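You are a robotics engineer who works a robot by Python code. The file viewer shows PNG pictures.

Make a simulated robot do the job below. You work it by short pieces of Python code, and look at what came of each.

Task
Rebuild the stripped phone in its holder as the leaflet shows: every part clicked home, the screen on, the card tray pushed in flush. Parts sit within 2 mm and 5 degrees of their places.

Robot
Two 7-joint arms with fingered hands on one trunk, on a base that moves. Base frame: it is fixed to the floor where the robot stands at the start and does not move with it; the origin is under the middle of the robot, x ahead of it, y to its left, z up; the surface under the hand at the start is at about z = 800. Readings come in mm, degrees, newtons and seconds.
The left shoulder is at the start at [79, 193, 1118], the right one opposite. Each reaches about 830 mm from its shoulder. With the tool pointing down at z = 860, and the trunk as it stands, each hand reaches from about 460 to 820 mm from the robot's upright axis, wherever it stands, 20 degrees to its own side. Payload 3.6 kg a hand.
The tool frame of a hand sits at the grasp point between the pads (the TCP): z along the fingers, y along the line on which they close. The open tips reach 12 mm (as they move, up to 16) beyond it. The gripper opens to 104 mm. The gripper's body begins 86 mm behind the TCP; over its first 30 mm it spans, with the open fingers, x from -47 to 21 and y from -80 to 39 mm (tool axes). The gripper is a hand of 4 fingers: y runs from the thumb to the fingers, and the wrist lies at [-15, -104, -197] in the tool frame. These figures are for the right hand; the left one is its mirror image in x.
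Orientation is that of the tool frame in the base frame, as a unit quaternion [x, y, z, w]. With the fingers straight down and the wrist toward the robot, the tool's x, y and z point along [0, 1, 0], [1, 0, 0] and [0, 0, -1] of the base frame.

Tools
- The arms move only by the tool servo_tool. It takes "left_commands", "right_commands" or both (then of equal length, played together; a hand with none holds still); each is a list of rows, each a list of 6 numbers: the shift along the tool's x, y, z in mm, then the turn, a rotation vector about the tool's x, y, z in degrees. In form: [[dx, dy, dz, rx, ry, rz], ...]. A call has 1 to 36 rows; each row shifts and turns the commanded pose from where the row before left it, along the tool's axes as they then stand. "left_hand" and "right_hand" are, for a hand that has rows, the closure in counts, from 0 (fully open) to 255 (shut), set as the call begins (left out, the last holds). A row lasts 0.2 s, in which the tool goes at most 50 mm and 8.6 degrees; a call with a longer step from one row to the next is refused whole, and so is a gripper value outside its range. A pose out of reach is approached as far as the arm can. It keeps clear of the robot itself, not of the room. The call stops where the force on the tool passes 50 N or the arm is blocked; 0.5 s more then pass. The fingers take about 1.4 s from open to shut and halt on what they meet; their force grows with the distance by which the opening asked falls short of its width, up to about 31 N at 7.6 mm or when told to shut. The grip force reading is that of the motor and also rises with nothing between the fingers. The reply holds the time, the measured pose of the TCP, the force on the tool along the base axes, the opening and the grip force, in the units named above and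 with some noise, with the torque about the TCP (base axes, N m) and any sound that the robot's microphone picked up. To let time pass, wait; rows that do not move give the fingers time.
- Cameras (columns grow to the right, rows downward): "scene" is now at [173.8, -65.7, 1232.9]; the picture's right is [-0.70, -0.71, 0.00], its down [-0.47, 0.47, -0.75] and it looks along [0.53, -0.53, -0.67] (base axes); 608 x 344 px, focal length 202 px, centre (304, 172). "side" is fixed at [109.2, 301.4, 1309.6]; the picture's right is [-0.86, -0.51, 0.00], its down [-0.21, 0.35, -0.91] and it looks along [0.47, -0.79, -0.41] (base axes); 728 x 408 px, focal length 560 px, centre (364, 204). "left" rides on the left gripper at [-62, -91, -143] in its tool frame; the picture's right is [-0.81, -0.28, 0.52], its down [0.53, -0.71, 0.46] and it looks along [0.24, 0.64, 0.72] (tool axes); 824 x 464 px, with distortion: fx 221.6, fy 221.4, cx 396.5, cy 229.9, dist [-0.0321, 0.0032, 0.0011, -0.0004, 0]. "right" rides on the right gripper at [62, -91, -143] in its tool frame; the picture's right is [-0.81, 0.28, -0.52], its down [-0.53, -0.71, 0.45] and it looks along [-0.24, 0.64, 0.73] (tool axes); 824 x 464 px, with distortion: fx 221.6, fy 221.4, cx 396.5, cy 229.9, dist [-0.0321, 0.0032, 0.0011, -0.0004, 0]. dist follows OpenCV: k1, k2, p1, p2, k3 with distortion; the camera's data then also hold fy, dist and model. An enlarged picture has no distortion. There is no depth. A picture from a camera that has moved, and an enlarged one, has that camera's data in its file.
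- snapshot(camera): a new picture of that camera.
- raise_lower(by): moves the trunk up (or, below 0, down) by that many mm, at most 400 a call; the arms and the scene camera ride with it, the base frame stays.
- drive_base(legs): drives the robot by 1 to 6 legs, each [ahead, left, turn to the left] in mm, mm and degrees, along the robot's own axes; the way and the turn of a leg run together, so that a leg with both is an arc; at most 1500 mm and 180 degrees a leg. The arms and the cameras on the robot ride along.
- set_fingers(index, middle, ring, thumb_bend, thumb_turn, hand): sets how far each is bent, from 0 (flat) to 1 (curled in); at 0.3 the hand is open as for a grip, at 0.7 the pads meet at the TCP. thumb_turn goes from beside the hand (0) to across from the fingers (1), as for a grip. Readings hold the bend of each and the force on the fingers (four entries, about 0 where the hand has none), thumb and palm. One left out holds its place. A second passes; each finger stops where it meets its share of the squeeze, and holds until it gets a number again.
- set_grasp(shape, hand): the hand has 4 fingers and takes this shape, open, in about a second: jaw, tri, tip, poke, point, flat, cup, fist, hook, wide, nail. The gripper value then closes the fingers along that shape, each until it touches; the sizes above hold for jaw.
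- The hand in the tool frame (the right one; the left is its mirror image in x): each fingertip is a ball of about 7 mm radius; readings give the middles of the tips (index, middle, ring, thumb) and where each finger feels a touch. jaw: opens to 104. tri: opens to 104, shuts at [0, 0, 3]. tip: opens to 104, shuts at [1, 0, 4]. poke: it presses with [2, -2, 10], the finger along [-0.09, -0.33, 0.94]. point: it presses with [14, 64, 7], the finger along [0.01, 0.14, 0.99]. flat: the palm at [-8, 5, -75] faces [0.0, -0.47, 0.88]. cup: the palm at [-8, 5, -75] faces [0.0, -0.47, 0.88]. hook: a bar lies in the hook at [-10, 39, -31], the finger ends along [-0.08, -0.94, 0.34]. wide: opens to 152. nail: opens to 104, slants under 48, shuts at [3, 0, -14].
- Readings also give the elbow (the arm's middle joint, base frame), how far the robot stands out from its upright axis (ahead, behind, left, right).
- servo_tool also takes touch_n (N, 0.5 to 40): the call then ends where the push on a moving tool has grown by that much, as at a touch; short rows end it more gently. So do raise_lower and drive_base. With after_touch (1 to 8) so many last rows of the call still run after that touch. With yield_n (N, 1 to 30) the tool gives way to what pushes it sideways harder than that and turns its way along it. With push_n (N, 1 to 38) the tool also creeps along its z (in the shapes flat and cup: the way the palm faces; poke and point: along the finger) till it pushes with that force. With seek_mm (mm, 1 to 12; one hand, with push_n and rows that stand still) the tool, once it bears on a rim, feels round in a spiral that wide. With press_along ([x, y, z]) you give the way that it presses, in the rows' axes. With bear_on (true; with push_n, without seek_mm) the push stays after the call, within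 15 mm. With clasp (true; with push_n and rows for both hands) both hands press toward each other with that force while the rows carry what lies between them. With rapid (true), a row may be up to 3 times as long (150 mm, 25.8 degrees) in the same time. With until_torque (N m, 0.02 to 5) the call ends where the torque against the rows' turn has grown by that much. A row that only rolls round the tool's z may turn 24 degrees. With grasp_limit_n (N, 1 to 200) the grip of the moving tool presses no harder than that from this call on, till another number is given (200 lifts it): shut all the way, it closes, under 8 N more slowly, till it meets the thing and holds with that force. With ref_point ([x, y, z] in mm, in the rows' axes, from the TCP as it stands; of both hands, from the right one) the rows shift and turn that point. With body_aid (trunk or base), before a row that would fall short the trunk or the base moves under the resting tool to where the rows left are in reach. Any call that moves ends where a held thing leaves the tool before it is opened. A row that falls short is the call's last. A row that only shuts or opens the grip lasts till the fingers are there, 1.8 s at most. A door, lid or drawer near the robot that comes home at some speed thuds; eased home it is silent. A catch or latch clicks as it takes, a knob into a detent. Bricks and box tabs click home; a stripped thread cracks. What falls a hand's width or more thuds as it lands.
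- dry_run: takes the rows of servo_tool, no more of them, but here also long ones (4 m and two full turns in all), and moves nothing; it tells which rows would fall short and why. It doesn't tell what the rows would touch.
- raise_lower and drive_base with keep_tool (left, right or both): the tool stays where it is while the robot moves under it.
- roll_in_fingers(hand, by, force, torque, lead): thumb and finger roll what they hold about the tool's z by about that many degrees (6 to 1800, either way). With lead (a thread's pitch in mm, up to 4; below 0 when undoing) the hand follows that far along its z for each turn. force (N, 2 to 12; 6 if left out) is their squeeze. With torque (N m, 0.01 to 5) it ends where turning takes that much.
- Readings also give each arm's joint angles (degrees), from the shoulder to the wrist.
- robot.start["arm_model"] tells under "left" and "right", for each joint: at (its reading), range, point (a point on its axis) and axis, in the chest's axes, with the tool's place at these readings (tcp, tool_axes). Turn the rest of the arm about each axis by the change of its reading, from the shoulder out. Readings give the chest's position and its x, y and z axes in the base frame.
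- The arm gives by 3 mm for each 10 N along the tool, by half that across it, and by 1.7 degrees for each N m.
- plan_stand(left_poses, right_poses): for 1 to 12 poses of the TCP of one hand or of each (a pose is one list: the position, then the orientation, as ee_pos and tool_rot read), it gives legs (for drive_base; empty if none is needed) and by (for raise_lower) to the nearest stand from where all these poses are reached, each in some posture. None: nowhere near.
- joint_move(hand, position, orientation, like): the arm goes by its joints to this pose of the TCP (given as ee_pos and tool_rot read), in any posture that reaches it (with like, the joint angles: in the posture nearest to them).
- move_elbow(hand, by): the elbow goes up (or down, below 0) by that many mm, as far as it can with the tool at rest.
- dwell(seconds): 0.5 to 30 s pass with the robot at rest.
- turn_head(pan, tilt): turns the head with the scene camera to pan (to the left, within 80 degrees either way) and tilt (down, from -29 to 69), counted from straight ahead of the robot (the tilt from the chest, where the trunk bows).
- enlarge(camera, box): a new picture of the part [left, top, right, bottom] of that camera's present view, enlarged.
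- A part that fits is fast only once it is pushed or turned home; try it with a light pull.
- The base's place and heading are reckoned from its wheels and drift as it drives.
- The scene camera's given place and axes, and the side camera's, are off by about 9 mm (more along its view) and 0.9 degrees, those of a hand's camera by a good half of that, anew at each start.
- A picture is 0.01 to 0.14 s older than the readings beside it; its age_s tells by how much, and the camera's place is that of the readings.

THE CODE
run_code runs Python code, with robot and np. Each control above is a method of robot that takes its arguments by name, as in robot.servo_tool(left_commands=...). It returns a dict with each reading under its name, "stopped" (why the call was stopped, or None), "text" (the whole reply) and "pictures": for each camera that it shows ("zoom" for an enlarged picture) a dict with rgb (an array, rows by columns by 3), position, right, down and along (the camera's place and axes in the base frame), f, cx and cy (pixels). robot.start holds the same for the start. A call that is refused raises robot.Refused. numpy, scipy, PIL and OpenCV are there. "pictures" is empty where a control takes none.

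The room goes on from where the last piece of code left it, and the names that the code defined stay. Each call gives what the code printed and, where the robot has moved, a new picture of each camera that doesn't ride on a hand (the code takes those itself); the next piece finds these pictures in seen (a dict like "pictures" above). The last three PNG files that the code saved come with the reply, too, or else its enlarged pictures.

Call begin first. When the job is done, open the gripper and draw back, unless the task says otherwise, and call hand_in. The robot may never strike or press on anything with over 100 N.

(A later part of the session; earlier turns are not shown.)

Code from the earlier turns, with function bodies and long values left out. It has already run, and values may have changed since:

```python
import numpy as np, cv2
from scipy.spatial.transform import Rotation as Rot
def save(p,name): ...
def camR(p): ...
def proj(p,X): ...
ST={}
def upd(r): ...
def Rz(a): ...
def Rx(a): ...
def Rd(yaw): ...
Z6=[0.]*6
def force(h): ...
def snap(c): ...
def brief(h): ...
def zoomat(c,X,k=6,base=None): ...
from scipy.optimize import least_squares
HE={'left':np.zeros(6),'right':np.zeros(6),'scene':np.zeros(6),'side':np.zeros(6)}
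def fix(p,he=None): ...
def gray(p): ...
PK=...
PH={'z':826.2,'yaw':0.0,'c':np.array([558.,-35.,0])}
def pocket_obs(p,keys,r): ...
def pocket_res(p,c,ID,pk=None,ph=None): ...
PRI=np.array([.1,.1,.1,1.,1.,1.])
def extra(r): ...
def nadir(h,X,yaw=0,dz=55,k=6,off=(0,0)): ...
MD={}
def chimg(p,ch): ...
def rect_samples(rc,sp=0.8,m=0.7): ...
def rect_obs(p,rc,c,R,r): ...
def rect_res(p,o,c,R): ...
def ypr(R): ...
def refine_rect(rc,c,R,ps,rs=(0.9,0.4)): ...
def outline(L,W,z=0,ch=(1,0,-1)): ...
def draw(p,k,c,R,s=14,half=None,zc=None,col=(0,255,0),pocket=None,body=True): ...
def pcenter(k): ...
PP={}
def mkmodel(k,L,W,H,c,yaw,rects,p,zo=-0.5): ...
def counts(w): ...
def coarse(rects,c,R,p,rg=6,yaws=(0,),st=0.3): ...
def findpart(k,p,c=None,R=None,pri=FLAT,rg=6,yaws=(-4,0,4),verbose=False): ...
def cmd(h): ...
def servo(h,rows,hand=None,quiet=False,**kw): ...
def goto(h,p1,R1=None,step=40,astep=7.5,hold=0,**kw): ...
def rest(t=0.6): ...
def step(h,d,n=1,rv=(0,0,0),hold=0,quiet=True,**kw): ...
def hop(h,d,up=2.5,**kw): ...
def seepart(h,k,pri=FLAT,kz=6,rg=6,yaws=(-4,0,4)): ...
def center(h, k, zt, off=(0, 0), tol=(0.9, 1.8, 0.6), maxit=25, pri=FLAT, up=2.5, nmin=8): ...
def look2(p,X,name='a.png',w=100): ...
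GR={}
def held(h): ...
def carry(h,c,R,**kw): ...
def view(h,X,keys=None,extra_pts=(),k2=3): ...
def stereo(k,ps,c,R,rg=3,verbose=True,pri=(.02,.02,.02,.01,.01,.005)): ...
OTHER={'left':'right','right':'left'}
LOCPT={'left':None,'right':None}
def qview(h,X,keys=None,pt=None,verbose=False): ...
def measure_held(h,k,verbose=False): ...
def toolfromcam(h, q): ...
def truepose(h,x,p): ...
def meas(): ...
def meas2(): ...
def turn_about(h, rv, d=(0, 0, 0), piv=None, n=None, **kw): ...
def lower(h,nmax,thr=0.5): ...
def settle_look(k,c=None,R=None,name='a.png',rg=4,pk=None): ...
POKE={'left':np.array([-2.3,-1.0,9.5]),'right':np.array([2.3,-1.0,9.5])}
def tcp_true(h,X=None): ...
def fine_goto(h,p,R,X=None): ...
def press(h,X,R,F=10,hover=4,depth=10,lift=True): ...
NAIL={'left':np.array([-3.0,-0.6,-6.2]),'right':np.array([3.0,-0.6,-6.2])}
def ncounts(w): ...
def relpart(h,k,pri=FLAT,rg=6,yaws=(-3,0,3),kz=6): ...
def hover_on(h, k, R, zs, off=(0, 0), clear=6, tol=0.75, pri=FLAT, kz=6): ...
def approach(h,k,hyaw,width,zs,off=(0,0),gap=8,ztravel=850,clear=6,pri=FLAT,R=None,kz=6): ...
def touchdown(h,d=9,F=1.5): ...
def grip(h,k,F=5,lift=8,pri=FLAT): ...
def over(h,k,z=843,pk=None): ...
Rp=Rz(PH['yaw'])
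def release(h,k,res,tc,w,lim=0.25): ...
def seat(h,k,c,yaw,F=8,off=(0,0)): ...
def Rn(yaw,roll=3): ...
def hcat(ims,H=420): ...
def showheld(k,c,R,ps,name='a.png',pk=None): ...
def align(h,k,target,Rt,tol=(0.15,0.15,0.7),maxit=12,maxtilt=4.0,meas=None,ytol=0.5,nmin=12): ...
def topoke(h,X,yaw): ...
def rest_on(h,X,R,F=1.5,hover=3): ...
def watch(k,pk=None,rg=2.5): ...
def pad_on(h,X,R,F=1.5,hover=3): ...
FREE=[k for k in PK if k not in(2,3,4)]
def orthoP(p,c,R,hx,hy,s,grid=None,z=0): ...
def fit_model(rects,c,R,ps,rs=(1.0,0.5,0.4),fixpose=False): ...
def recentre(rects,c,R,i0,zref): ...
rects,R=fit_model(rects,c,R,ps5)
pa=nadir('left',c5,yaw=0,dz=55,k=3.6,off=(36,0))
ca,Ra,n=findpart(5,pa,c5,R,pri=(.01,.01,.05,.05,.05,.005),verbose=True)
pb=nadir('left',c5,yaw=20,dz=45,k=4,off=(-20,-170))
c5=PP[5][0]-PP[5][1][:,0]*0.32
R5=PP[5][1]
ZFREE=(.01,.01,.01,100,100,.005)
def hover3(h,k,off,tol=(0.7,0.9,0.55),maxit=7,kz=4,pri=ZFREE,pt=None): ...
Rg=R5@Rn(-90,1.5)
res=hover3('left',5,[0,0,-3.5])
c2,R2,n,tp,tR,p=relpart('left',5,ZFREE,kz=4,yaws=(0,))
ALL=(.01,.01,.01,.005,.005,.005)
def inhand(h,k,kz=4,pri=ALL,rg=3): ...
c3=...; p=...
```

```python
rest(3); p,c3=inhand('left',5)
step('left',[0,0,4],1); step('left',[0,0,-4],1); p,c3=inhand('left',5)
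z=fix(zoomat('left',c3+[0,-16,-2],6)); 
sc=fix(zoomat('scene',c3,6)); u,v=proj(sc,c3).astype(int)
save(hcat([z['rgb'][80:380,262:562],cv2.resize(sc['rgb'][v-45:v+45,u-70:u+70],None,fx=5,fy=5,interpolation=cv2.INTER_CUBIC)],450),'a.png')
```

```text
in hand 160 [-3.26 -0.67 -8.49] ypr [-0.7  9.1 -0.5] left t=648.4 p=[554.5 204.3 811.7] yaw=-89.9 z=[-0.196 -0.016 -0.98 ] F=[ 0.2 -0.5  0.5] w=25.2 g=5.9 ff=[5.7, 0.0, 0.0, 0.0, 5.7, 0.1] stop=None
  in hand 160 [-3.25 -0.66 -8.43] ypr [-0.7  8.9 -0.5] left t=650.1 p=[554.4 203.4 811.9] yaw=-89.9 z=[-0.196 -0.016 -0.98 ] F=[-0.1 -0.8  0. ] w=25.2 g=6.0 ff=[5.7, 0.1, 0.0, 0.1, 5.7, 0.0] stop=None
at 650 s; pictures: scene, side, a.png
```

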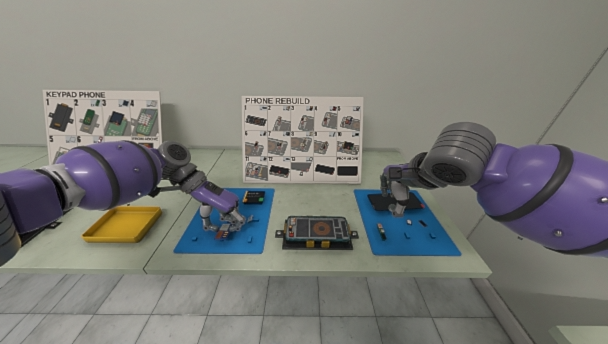

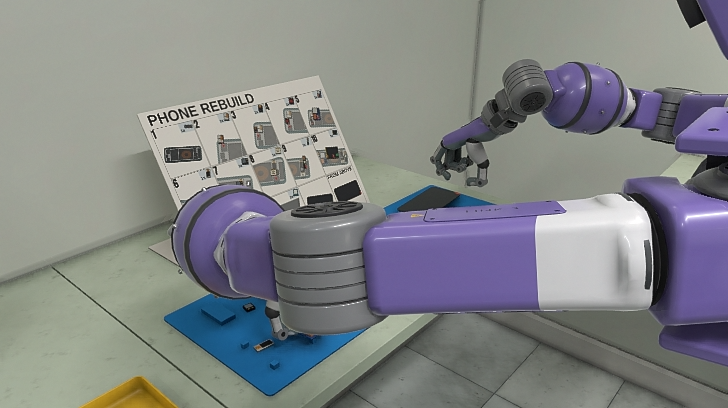

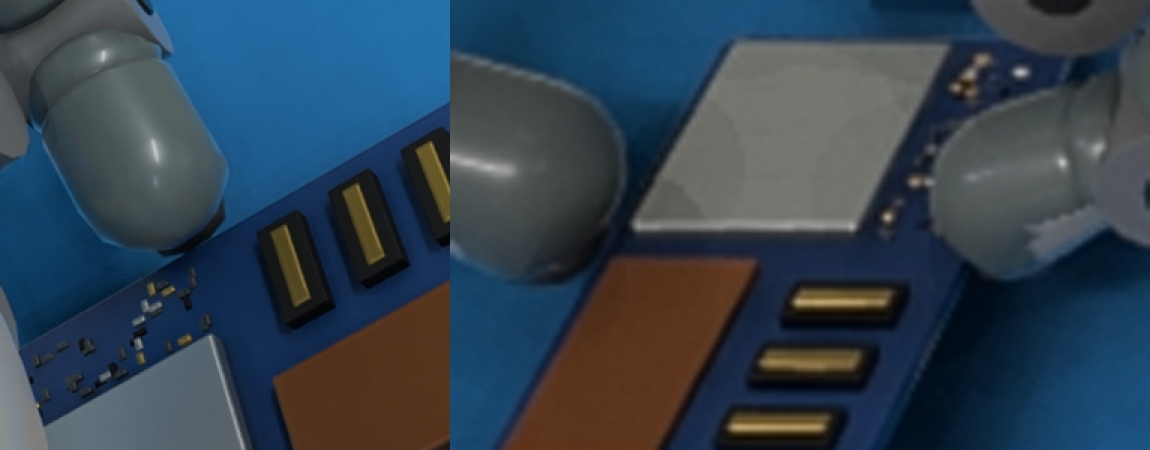

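```python
lib12=r'''
LMK={}
def locate(ps,keys=None,x0=None,rs=(2.2,1.1,0.6,0.4),verbose=True):
    keys=keys if keys is not None else list(PK); x=np.zeros(6) if x0 is None else np.array(x0,float); he=HE[ps[0]['cam']]
    for p in ps:
        gray(p)
        for k in LMK:
            for rc in MD[k]['rects']: chimg(p,rc['ch'])
    for r in rs:
        Q=[fix(p,he+x) for p in ps]
        O=[(i,pocket_obs(q,keys,r)) for i,q in enumerate(Q)] if keys else []
        O=[o for o in O if len(o[1][0])]; L=[]
        for i,q in enumerate(Q):
            for k,(c,R) in LMK.items():
                for rc in MD[k]['rects']:
                    d,P,Nn,E=rect_obs(q,rc,c,R,r)
                    if len(E)>3: L.append((i,d@camR(q).T,c+P@R.T,Nn@R.T,R[:,2]))
        def f(x):
            Q=[fix(p,he+x) for p in ps]; out=[pocket_res(Q[i],*o) for i,o in O]; CR=[camR(q) for q in Q]
            for i,dc,P,Nn,nz in L:
                d=dc@CR[i]; o=Q[i]['position']; X=o+d*(((P-o)@nz)/(d@nz))[:,None]; out.append(((X-P)*Nn).sum(1))
            return np.concatenate(out+[x*PRI*2])
        s=least_squares(f,x,loss='cauchy',f_scale=max(0.08,r/5)); x=s.x
    e=s.fun[:-6]; inl=int((np.abs(e)<0.15).sum())
    if verbose or inl<40 or np.abs(x[:3]).max()>2.5: print('locate',ps[0]['cam'],'n',len(e),'inl',inl,'med %.3f'%(np.median(np.abs(e)) if len(e) else 9),'dW',camR(ps[0]).T@x[:3],'rot',x[3:])
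    return x
KZ={}
def qview(h,X,keys=None,pt=None,verbose=False,kz=6):
    a=snap(h); z=zoomat(h,X,kz,a); ps=[z]
    pt=pt if pt is not None else LOCPT[h]
    if pt is not None: ps.append(zoomat(h,pt,3.5,a))
    x=locate(ps,FREE if keys is None else keys,verbose=verbose)
    q=fix(z,HE[h]+x); q['true']=truepose(h,x,z); q['x']=x; return q
def measure_held(h,k,verbose=False):
    rest(0.5); c,R=held(h); kz=KZ.get(k,6); ps=[qview(h,c,kz=kz,verbose=verbose),qview(OTHER[h],c,kz=kz,verbose=verbose)]
    tp,tR=ps[0]['true']; c=tp+tR@GR[h][0]; R=tR@GR[h][1]
    c2,R2,n=stereo(k,ps,c,R,rg=2,verbose=verbose)
    if n>=12: GR[h]=(tR.T@(c2-tp),tR.T@R2)
    return c2,R2,n,ps
def watch(k,pk=None,rg=2.5,verbose=False):
    c,R=PP[k]; rest(0.5); kz=KZ.get(k,6); ps=[qview('left',c,kz=kz,verbose=verbose),qview('right',c,kz=kz,verbose=verbose)]
    c2,R2,n=stereo(k,ps,c,R,rg=rg,verbose=False); cb=c2-R2[:,2]*MD[k]['H']
    print('  n',n,'off',np.round(cb-pcenter(pk or k),2),'ypr',np.round(ypr(R2)-[PH['yaw'],0,0],1),'ff',ST['left_finger forces'][0],ST['right_finger forces'][0])
    if n>=15: PP[k]=(c2,R2)
    return c2,R2,ps
'''
open('lib12.py','w').write(lib12); exec(lib12)
for k in(2,3,4): LMK[k]=PP[k]; print(k,PP[k][0],ypr(PP[k][1]))
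KZ[5]=4; FREE=[10,6,7,8,9]
tc=pcenter(5)
step('left',[0,0,45],5)
carry('left',[tc[0],tc[1],862],Rp,step=15,astep=3,quiet=True)
carry('left',[tc[0],tc[1],842],Rp,step=6,quiet=True)
goto('right',[525,-135,872],Rd(0),quiet=True)
LOCPT['left']=[535,-45,827]; LOCPT['right']=[555,-60,827]
c,R,n,ps=measure_held('left',5,True); print(GR['left'][0],tc); showheld(5,c,R,ps)
```

```text
2 [577.703  27.154 830.589] [-0.797  0.368 -0.263]
3 [554.416  32.689 829.456] [-0.754 -1.132  1.033]
4 [535.914  28.809 829.439] [-0.585 -0.687 -0.424]
locate left n 240 inl 238 med 0.019 dW [-0.334  0.142 -0.417] rot [0.147 0.249 0.314]
locate right n 411 inl 403 med 0.017 dW [-0.508 -1.532 -1.703] rot [-0.374  0.178  0.26 ]
ray miss [0.03, 0.03]
part5 fit c [558.56   1.66 841.2 ] ypr [-0.24 -2.09  0.26] n [175, 218] inl 346 med 0.035
[-3.265 -0.307 -8.155] [558.238   1.219 826.963]
at 658 s; pictures: scene, side, a.png
```

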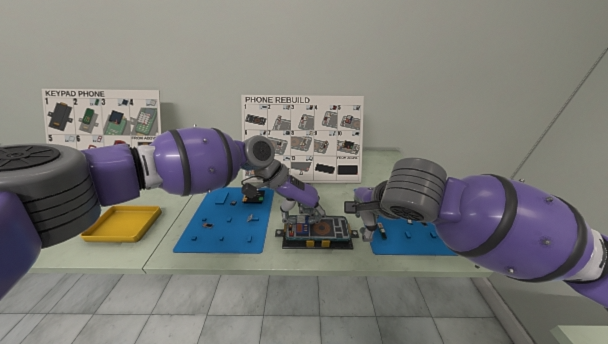

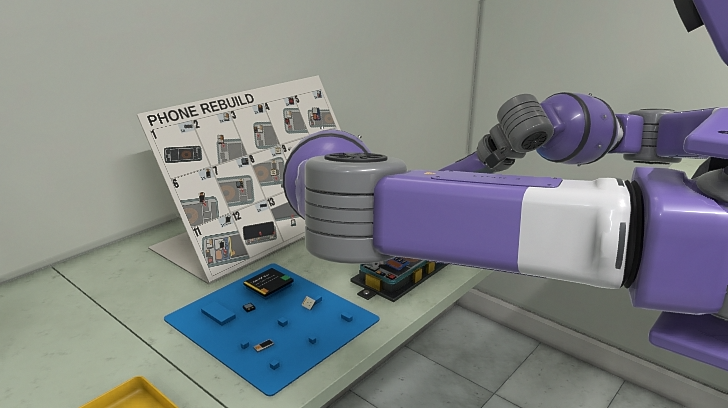

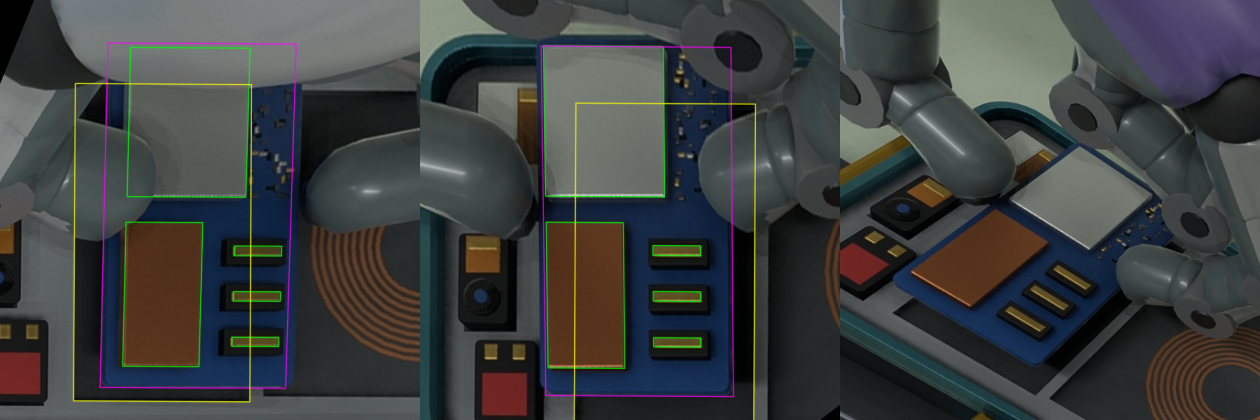

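```python
res=align('left',5,[tc[0],tc[1],834],Rp,maxit=3,tol=(0.6,0.6,0.8),maxtilt=0.6)
res=align('left',5,[tc[0],tc[1],830.4],Rp,maxit=12,tol=(0.15,0.15,0.7),maxtilt=1.3,ytol=0.28)
showheld(5,*res)
```

```text
0:n341 e[-0.4  -0.47 -5.58] r[-0.2  2.1 -0.1] ff5.9,6.0 gz-8.2
 1:n339 e[ 0.82 -0.92  0.4 ] r[ 0.3  0.6 -0.1] ff6.1,6.0 gz-8.1
 2:n339 e[-0.78 -0.08  0.43] r[ 0.3  0.6 -0.1] ff6.0,6.0 gz-8.0
not aligned
 0:n340 e[-0.79 -0.09 -3.23] r[ 0.3  0.6 -0.1] ff6.0,6.1 gz-8.0
 1:n351 e[0.57 0.3  0.71] r[ 0.8  1.2 -0.1] ff6.0,5.9 gz-8.2
 2:n341 e[-0.12  0.12 -1.38] r[-0.2 -0.2 -0.1] ff6.0,6.0 gz-8.2
 3:n344 e[ 0.05  1.3  -0.35] r[-0.6 -0.2  0.4] ff5.4,5.4 gz-8.1
 4:n341 e[ 0.57 -0.22 -0.31] r[-1.  -0.2 -0.1] ff5.4,5.4 gz-8.2
 5:n357 e[0.67 0.14 0.1 ] r[-0.   1.4 -0.1] ff5.4,5.4 gz-8.3
 6:n346 e[-0.34 -0.19 -0.79] r[-0.6 -0.1 -0.1] ff5.4,5.4 gz-8.2
 7:n336 e[-0.64  0.84 -0.08] r[-1.8 -1.1 -2. ] ff6.5,6.4 gz-8.4
 8:n337 e[0.18 0.04 1.06] r[-0.9  0.5 -0.4] ff6.4,6.2 gz-8.3
 9:n348 e[-0.35 -0.15 -0.12] r[0.3 1.4 1.6] ff5.1,5.1 gz-8.2
 10:n337 e[-0.   -0.   -0.14] r[ 0.3 -0.1  0.1] ff5.2,5.1 gz-8.0
ok
at 671 s; pictures: scene, side, a.png
```

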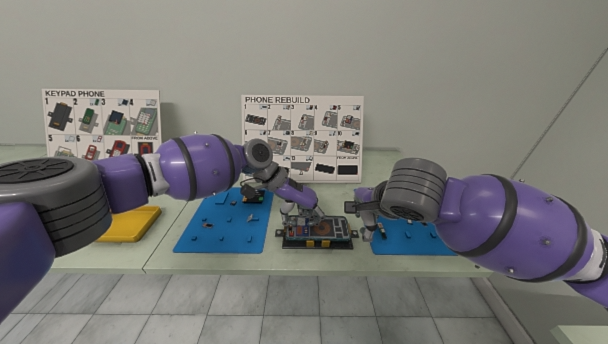

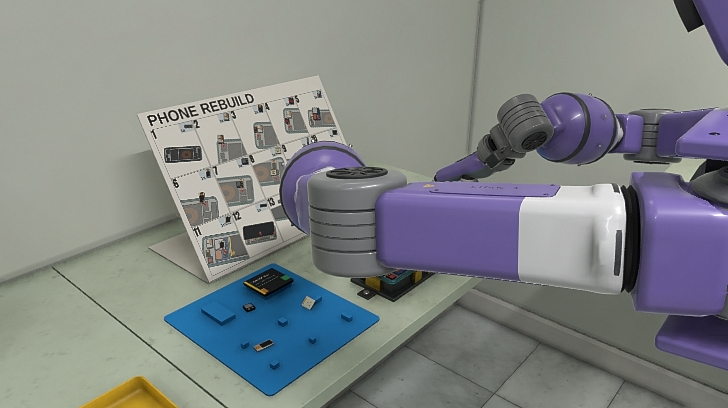

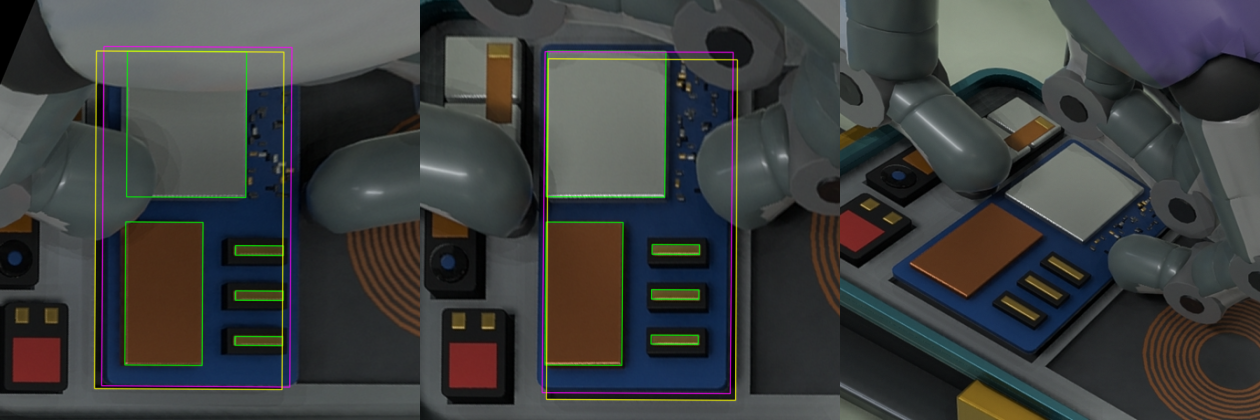

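```python
servo('left',[Z6]*4,hand=ncounts(ST['left_width']+7),quiet=True); print(brief('left'))
PP[5]=(tc+[0,0,1.7],Rp)
o=watch(5); showheld(5,*o)
```

```text
left t=672.5 p=[561.1   0.9 823. ] yaw=-90.3 z=[-0.096 -0.043 -0.994] F=[ 0.5 -0.  -0.3] w=32.3 g=0.0 ff=[0.0, 0.0, 0.1, 0.1, 0.1, 0.0] stop=None
  n 333 off [ 0.16  0.07 -1.77] ypr [ 0.2 -0.1  0.2] ff 0.0 0.0
at 673 s; pictures: scene, side, a.png
```

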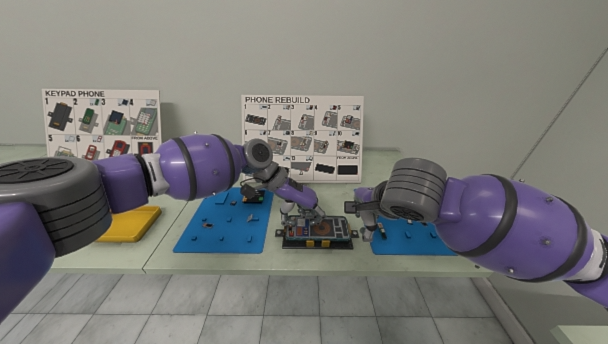

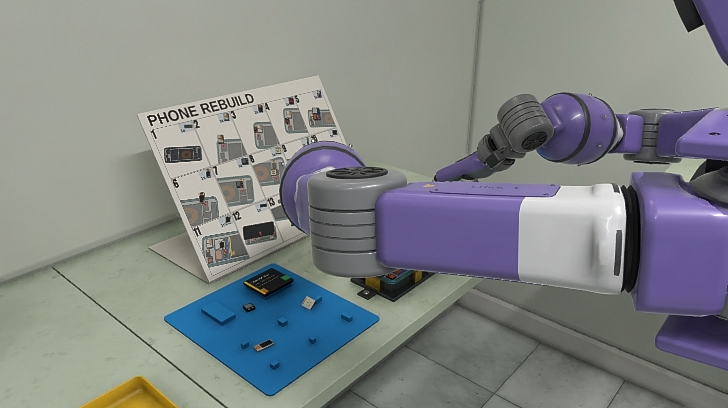

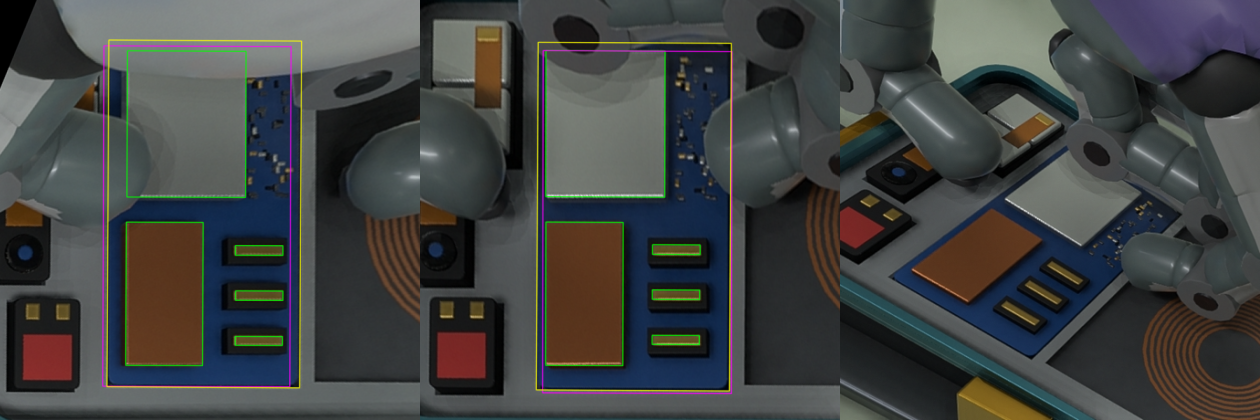

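```python
def press(h,X,R,Fs=(8,14,22),hover=4,depth=12,lift=True):
    p=np.asarray(X,float)+[0,0,hover]-R@POKE[h]
    goto(h,p+[0,0,8],R,quiet=True); fine_goto(h,p,R,X); ok=False
    for F in Fs:
        r=step(h,[0,0,-depth],int(depth*2),touch_n=F,quiet=False); r2=rest(0.5)
        ok='heard' in r['text'] or 'heard' in r2['text']
        if 'heard' in r2['text']: print(extra(r2))
        if ok: break
        step(h,[0,0,4],2)
    if lift: step(h,[0,0,14],2)
    print('SNAP' if ok else 'no sound'); return ok
c2=o[0]
topoke('left',c2,-90)
press('left',c2+[3.5,1,0],Rd(-90)@Rx(-10))
goto('left',[570,20,865],Rd(-90),quiet=True)
o=watch(5); showheld(5,*o)
```

```text
left t=683.7 p=[563.6   6.1 838.2] yaw=-90.6 z=[-0.004 -0.178 -0.984] F=[-0.   0.1  0.7] w=0.3 g=0.1 ff=[1.1, 0.0, 0.1, 0.0, 0.1, 0.0] stop=stopped in row 15 (left hand): the force on the tool changed by as much as  heard: snap | 
SNAP
  n 350 off [ 0.   -0.06 -1.75] ypr [ 0.1 -0.1 -0. ] ff 0.0 0.0
at 686 s; pictures: scene, side, a.png
```

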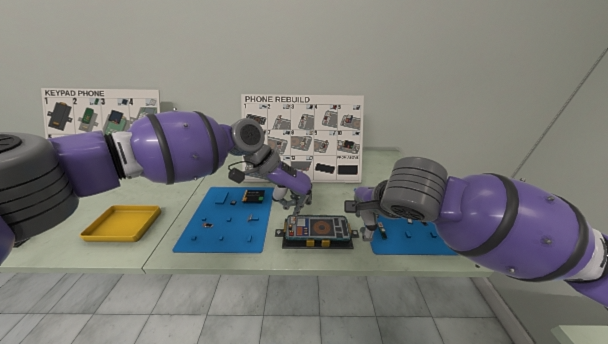

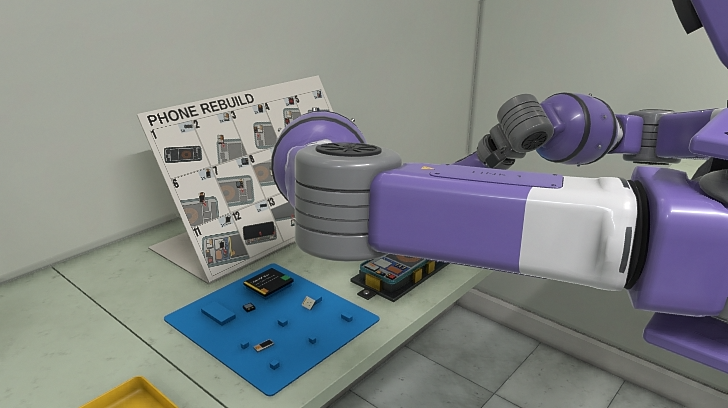

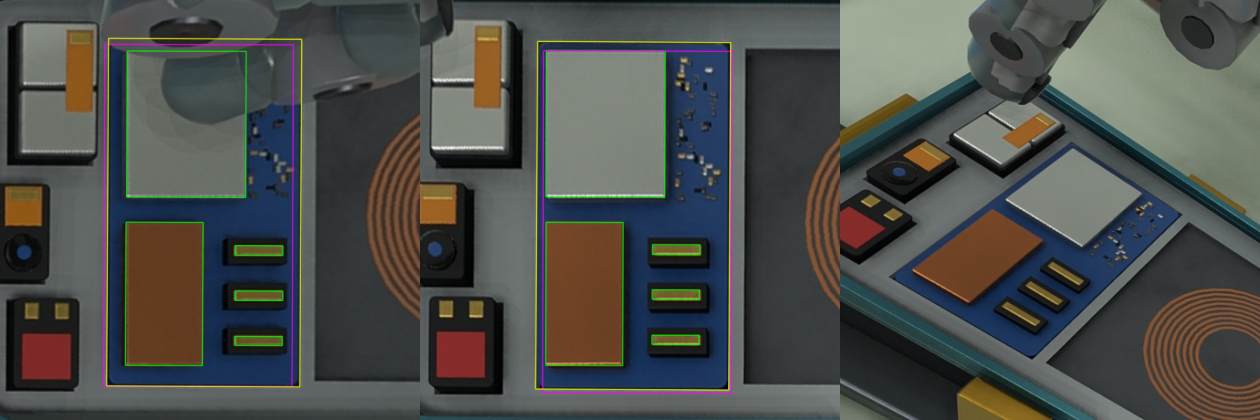

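```python
LMK[5]=PP[5]
step('left',[0,0,15],1)
goto('right',[545,-225,885],Rd(0),quiet=True)
upd(robot.set_grasp(shape='nail',hand='left'))
res=approach('left',6,-5,12,803,R=Rn(-5,0.5),ztravel=865)
touchdown('left')
c2,R2,n,tp,tR,p=relpart('left',6); print(tR.T@(c2-tp)); look2(p,c2,w=150)
```

```text
0:n41 e[-2.   1.6 -7.2] dyaw 85.6; 1:n50 e[ 0.1 -1.2 -0.9] dyaw 85.5; 2:n57 e[-0.6 -0.6  1.6] dyaw 85.6; ok
left t=699.4 p=[581.6 263.8 797.1] yaw=-5.3 z=[ 0.01   0.002 -1.   ] F=[ 0.5 -0.1  1.3] w=15.1 g=0.0 ff=[0.1, 0.0, 0.0, 0.1, 0.7, 0.0] stop=stopped in row 16 (left hand): the force on the tool changed by as much as  
  down left t=699.9 p=[581.7 263.8 797.1] yaw=-5.3 z=[ 0.01   0.002 -1.   ] F=[0.2 0.  1.1] w=14.8 g=0.1 ff=[0.2, 0.0, 0.1, 0.1, 0.9, 0.0] stop=None
[ -3.881  -1.394 -10.84 ]
at 700 s; pictures: scene, side, a.png
```

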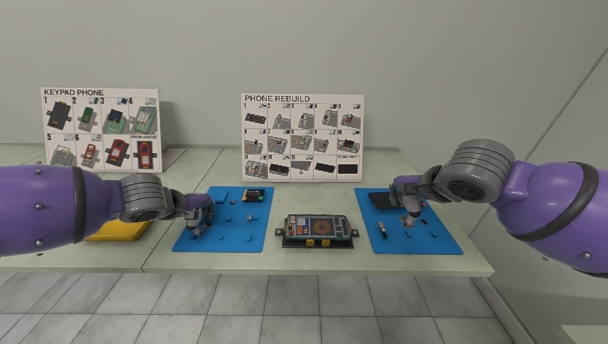

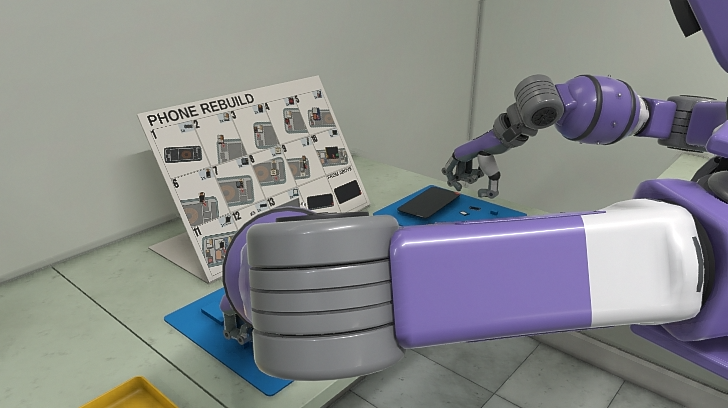

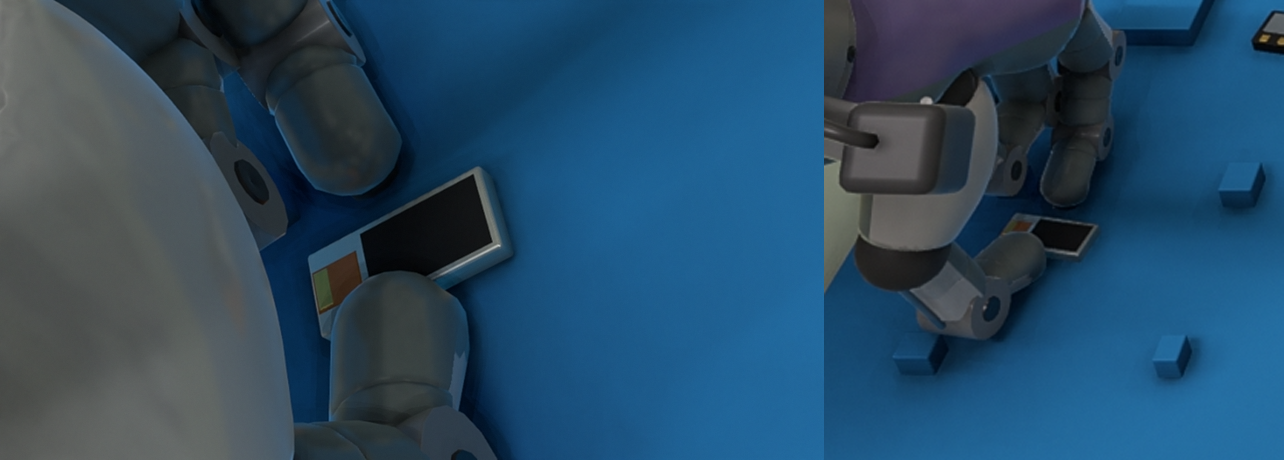

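```python
step('left',[0,0,1],1)
p=grip('left',6)
assert ST['left_finger forces'][0]>2
tc=over('left',6,z=843)
goto('right',[545,-218,872],Rd(0),quiet=True)
LOCPT['left']=[545,-55,827]; LOCPT['right']=[555,-70,827]
c,R,n,ps=measure_held('left',6,True); print(GR['left'][0],tc,ST['left_joint angles']); showheld(6,c,R,ps)
```

```text
before 65 [-3.87 -1.41 -9.93]
  shut left t=703.8 p=[581.1 264.8 797.5] yaw=-5.3 z=[ 0.01   0.002 -1.   ] F=[-0.1  0.3  0.3] w=7.2 g=5.5 ff=[4.3, 0.0, 0.0, 0.0, 4.4, 0.0] stop=None
  lifted left t=705.5 p=[582.  264.5 807.2] yaw=-5.3 z=[ 0.01   0.002 -1.   ] F=[ 0.2 -0.1  0. ] w=7.2 g=5.4 ff=[4.2, 0.0, 0.0, 0.1, 4.3, 0.0] stop=None
  in hand 50 [-4.59 -1.51 -9.93] [-0.7 -0.  -0. ]
locate left n 281 inl 281 med 0.018 dW [ 0.939 -1.264  0.787] rot [0.242 0.24  0.233]
locate right n 370 inl 362 med 0.015 dW [ 0.579 -1.015 -1.115] rot [-0.244  0.166  0.259]
ray miss [0.38, 0.38]
part6 fit c [576.63 -86.69 840.79] ypr [ 2.98 -8.04 -5.36] n [55, 79] inl 129 med 0.023
[-4.568 -2.438 -8.619] [576.209 -88.741 826.963] [117.3, 11.6, -98.6, 64.6, 114.3, -48.8, -43.1]
at 712 s; pictures: scene, side, a.png
```

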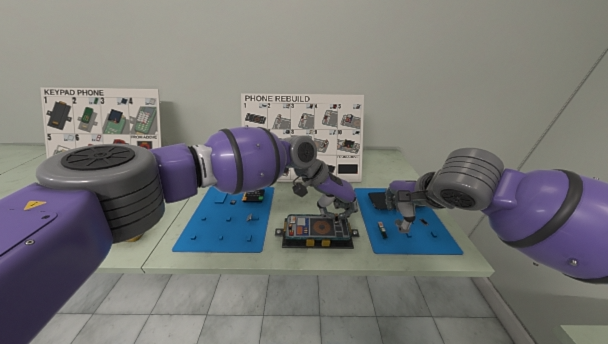

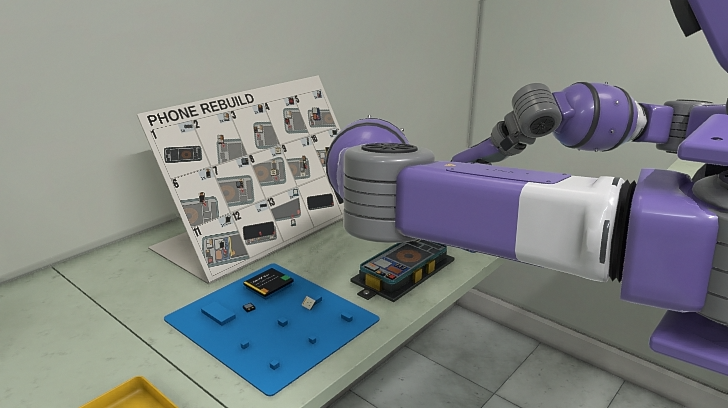

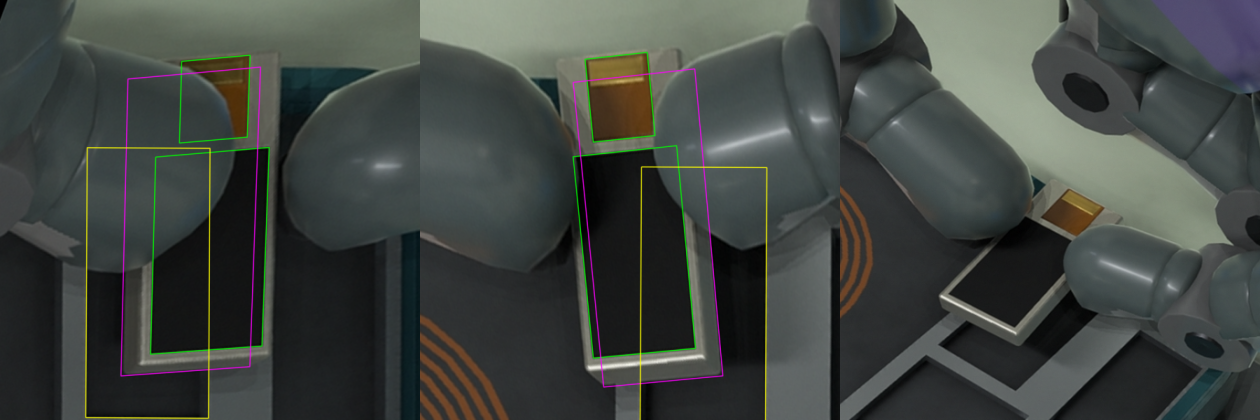

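```python
lib13=r'''
PH.setdefault('t',np.zeros(3))
def ph2w(X,ph=None):
    ph=ph or PH; return (np.asarray(X,float)-ph['c'])@Rz(ph['yaw']).T+ph['c']+ph['t']
def w2ph(X,ph=None):
    ph=ph or PH; return (np.asarray(X,float)-ph['c']-ph['t'])@Rz(ph['yaw'])+ph['c']
def mapshift(q):
    # how the phone appears moved, from one located picture: (yaw, shift of its centre)
    h=q['cam']; x=q['x']; Rq=camR(q)
    Rn_=Rot.from_rotvec(np.radians(HE[h][3:]+x[3:])).as_matrix().T@Rq; pn=q['position']-Rn_.T@(HE[h][:3]+x[:3])
    Ra=Rot.from_rotvec(np.radians(HE[h][3:])).as_matrix()@Rn_; pa=pn+Rn_.T@HE[h][:3]
    dR=Ra.T@Rq; X=ph2w([558,-35,827]); return np.r_[ypr(dR)[0],pa+dR@(X-q['position'])-X]
def move_map(dyaw,d):
    old={k:(w2ph(c),R) for k,(c,R) in LMK.items()}
    PH['yaw']+=dyaw; PH['t']=PH['t']+np.array([d[0],d[1],0.])
    for k,(c,R) in old.items(): LMK[k]=(ph2w(c),Rz(dyaw)@R); PP[k]=LMK[k]
'''
open('lib13.py','w').write(lib13); exec(lib13)
M=[mapshift(q) for q in ps]+[mapshift(q) for q in o[2]]; print(np.array(M))
m=np.mean(M,0); move_map(m[0],m[1:]); Rp=Rz(PH['yaw']); tc=pcenter(6)
res=align('left',6,[tc[0],tc[1],835],Rp,maxit=3,tol=(0.6,0.6,0.8),maxtilt=1.5)
print([mapshift(q) for q in res[2]],brief('left')); showheld(6,*res)
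```

```text
[[-0.403 -1.356  0.885 -0.851]
 [-0.389  0.06   0.33   1.003]
 [-0.415 -0.463 -0.133 -0.736]
 [-0.469  0.364  0.336  1.309]]
 0:n129 e[-0.72 -1.9  -3.9 ] r[ 5.2  8.1 -2.9] ff4.4,4.3 gz-8.6
 1:n132 e[0.03 0.55 0.39] r[-2.2  1.8 -1.3] ff4.5,4.5 gz-8.8
 2:n131 e[ 0.24 -0.36  0.79] r[-0.2  1.4  0.2] ff4.5,4.6 gz-8.8
ok
[array([-0.037,  0.339, -1.107,  1.084]), array([ 0.025,  0.386, -0.028,  0.905])] left t=715.0 p=[578.6 -90.4 827.7] yaw=-89.9 z=[-0.12   0.035 -0.992] F=[-0.1  0.4 -0.4] w=5.9 g=4.9 ff=[4.5, 0.0, 0.0, 0.1, 4.6, 0.0] stop=None
at 715 s; pictures: scene, side, a.png
```

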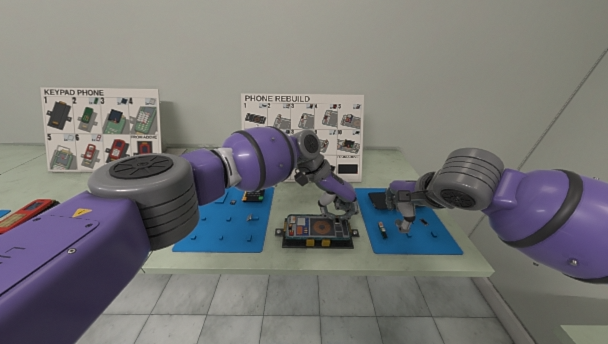

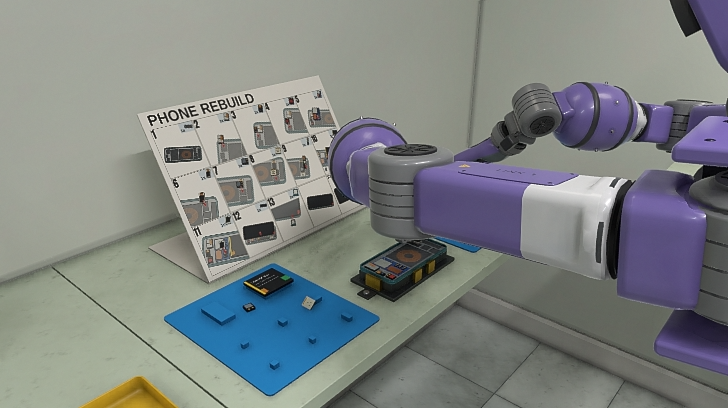

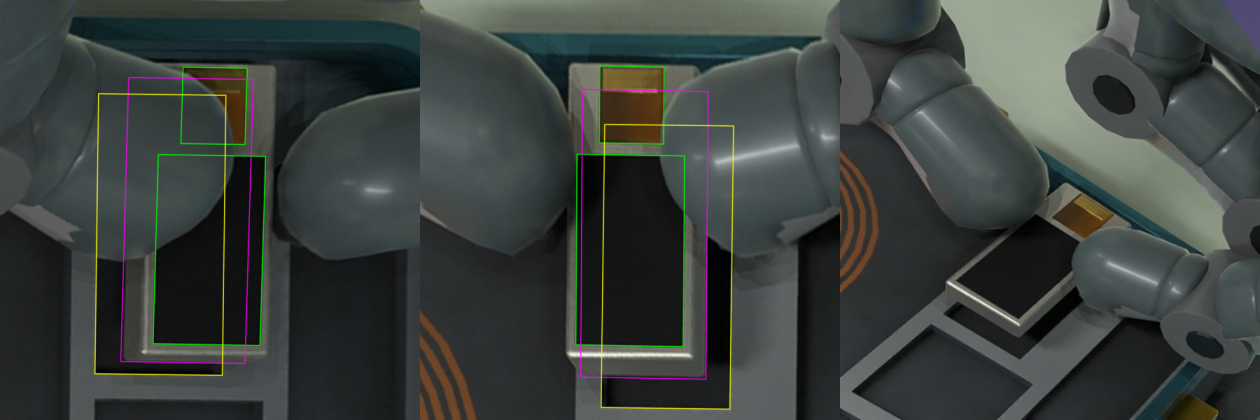

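```python
step('left',[0,0,-3.09],3)
res=align('left',6,[tc[0],tc[1],830.4],Rp,maxit=14,maxtilt=2.5,ytol=0.45)
showheld(6,*res)
out=release('left',6,res,tc,7)
```

```text
0:n132 e[ 0.18 -0.49 -1.41] r[-0.2  1.5  0.1] ff4.5,4.5 gz-8.8
 1:n132 e[-0.06  0.29 -0.86] r[-2.2  2.2  0.1] ff4.5,4.4 gz-8.8
 2:n131 e[-0.1  -0.19  0.31] r[0.2 2.4 0. ] ff4.4,4.5 gz-8.8
 3:n127 e[ 0.97 -0.09  0.27] r[0.7 1.8 0. ] ff4.4,4.5 gz-8.8
 4:n128 e[-0.74 -0.37  0.6 ] r[4.  2.2 3.6] ff4.7,4.6 gz-8.9
 5:n125 e[ 0.52 -0.64 -0.95] r[3.1 0.3 0.1] ff8.3,4.9 gz-8.9
 6:n123 e[-0.35 -0.01 -1.38] r[ 3.8 -2.2 -1.6] ff11.1,5.2 gz-8.9
 7:n122 e[-0.68  0.13 -2.8 ] r[ 3.1 -0.5 -1.1] ff15.3,5.7 gz-9.1
 8:n126 e[-0.73  0.74 -4.04] r[ 9.   0.7 -1.8] ff22.2,6.6 gz-9.4
 9:n44 e[-1.7   2.89 -4.27] r[-0.4 -0.1 -3.7] ff33.7,6.9 gz-8.7
 10:n70 e[ 2.35  3.97 -6.5 ] r[ 1.8 -5.6 -0.5] ff37.3,4.3 gz-12.8
 11:n55 e[ 2.11  4.27 -5.16] r[9.1 1.1 1. ] ff44.2,4.0 gz-12.9
left t=730.4 p=[580.3 -94.9 827.4] yaw=-91.3 z=[ 0.021  0.351 -0.936] F=[ 2.5 -4.  10.3] w=5.7 g=4.8 ff=[16.3, 0.0, 0.0, 0.0, 5.5, 0.0] stop=stopped in row 2 (left hand): the force on the tool passed its limit at 50  stops so far: 1, the hardest at 50 N | 
 12:n112 e[-1.66  5.98 -5.29] r[17.3  0.7  4.2] ff15.8,6.1 gz-9.8
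left t=732.4 p=[577.7 -96.7 828.2] yaw=-87.1 z=[ 0.004  0.591 -0.806] F=[  7.1 -20.7  24.6] w=6.2 g=4.9 ff=[37.9, 0.0, 0.0, 0.0, 3.3, 0.0] stop=None stops so far: 1, the hardest at 50 N
 13:n87 e[ 2.57 11.16 -8.13] r[11.4  1.9  0.7] ff36.0,3.3 gz-12.0
not aligned
NOT released [ -2.575 -11.161]
at 733 s; hardest force stop 50 N; pictures: scene, side, a.png
```

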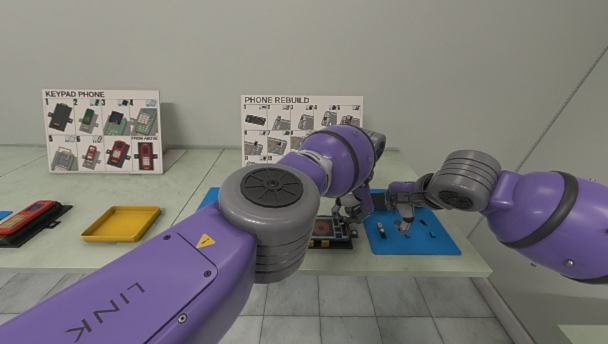

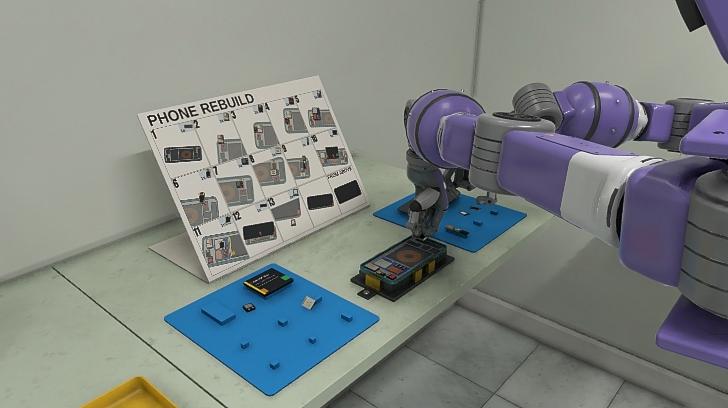

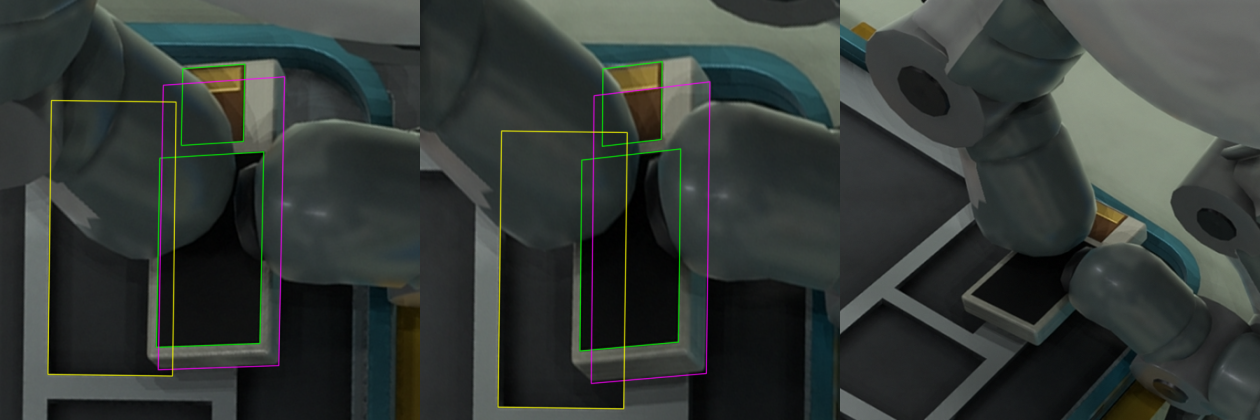

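```python
rest(0.5); print(brief('left'))
for i in range(5):
    F=force('left')
    if np.linalg.norm(F)<2.5: break
    d=F*np.array([.15,.15,.3]); d=d/np.linalg.norm(d)*min(np.linalg.norm(d)+0.5,4)
    step('left',d,2); rest(0.5); print(brief('left'))
X=np.array([576,-98,833]); a=fix(zoomat('left',X,5)); b=fix(zoomat('right',X,5)); save(np.hstack([a['rgb'],b['rgb']]),'a.png')
```

```text
left t=733.4 p=[577.5 -96.6 828.1] yaw=-87.1 z=[ 0.005  0.59  -0.807] F=[  6.7 -22.   24.2] w=6.2 g=4.8 ff=[35.9, 0.1, 0.1, 0.0, 3.4, 0.0] stop=None
left t=734.0 p=[577.4 -96.4 829.1] yaw=-87.1 z=[ 0.004  0.593 -0.805] F=[  5.1 -18.8  20.2] w=6.2 g=5.1 ff=[30.1, 0.0, 0.1, 0.0, 3.3, 0.0] stop=None stops so far: 1, the hardest at 50 N
left t=734.5 p=[577.4 -96.3 829.2] yaw=-87.2 z=[ 0.005  0.593 -0.805] F=[  4.5 -18.3  19.5] w=6.2 g=5.1 ff=[29.9, 0.0, 0.1, 0.0, 3.3, 0.0] stop=None
left t=735.5 p=[577.4 -95.2 832.3] yaw=-87.1 z=[ 0.003  0.588 -0.809] F=[ 1.4 -4.6  4.3] w=2.6 g=5.0 ff=[6.5, 0.1, 0.0, 0.0, 0.0, 0.0] stop=stopped in row 2 (left hand): the held thing left the tool; the commanded p stops so far: 1, the hardest at 50 N | 
left t=736.0 p=[579.2 -96.6 833. ] yaw=-87.1 z=[ 0.003  0.591 -0.806] F=[ 1.1 -4.9  4.6] w=0.8 g=4.9 ff=[8.7, 0.0, 0.0, 0.0, 0.1, 0.1] stop=None
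left t=736.8 p=[577.4 -96.  832.5] yaw=-87.0 z=[ 0.002  0.591 -0.806] F=[ 1.2 -4.2  3.9] w=0.4 g=4.9 ff=[7.4, 0.1, 0.1, 0.0, 0.0, 0.1] stop=None stops so far: 1, the hardest at 50 N
left t=737.3 p=[577.4 -96.  832.5] yaw=-87.0 z=[ 0.002  0.591 -0.806] F=[ 1.6 -3.8  4.2] w=0.3 g=5.0 ff=[7.8, 0.0, 0.0, 0.0, 0.1, 0.0] stop=None
left t=738.1 p=[576.8 -96.8 834.4] yaw=-87.0 z=[ 0.002  0.593 -0.805] F=[-1.3 -2.4  0.8] w=0.3 g=4.8 ff=[2.9, 0.0, 0.0, 0.0, 0.0, 0.1] stop=None stops so far: 1, the hardest at 50 N
left t=738.6 p=[576.6 -96.6 834.7] yaw=-87.1 z=[ 0.004  0.591 -0.806] F=[-1.  -2.2  1.2] w=0.3 g=5.2 ff=[2.9, 0.0, 0.0, 0.0, 0.0, 0.0] stop=None
left t=739.3 p=[577.3 -96.2 835.9] yaw=-87.0 z=[ 0.002  0.591 -0.806] F=[ 0.6 -1.8  1.6] w=0.3 g=4.9 ff=[1.6, 0.0, 0.0, 0.0, 0.1, 0.0] stop=None stops so far: 1, the hardest at 50 N
left t=739.8 p=[577.3 -96.3 836.1] yaw=-87.0 z=[ 0.002  0.591 -0.806] F=[-0.4 -0.7  1.5] w=0.3 g=5.1 ff=[0.9, 0.0, 0.0, 0.1, 0.0, 0.1] stop=None
at 740 s; pictures: scene, side, a.png
```

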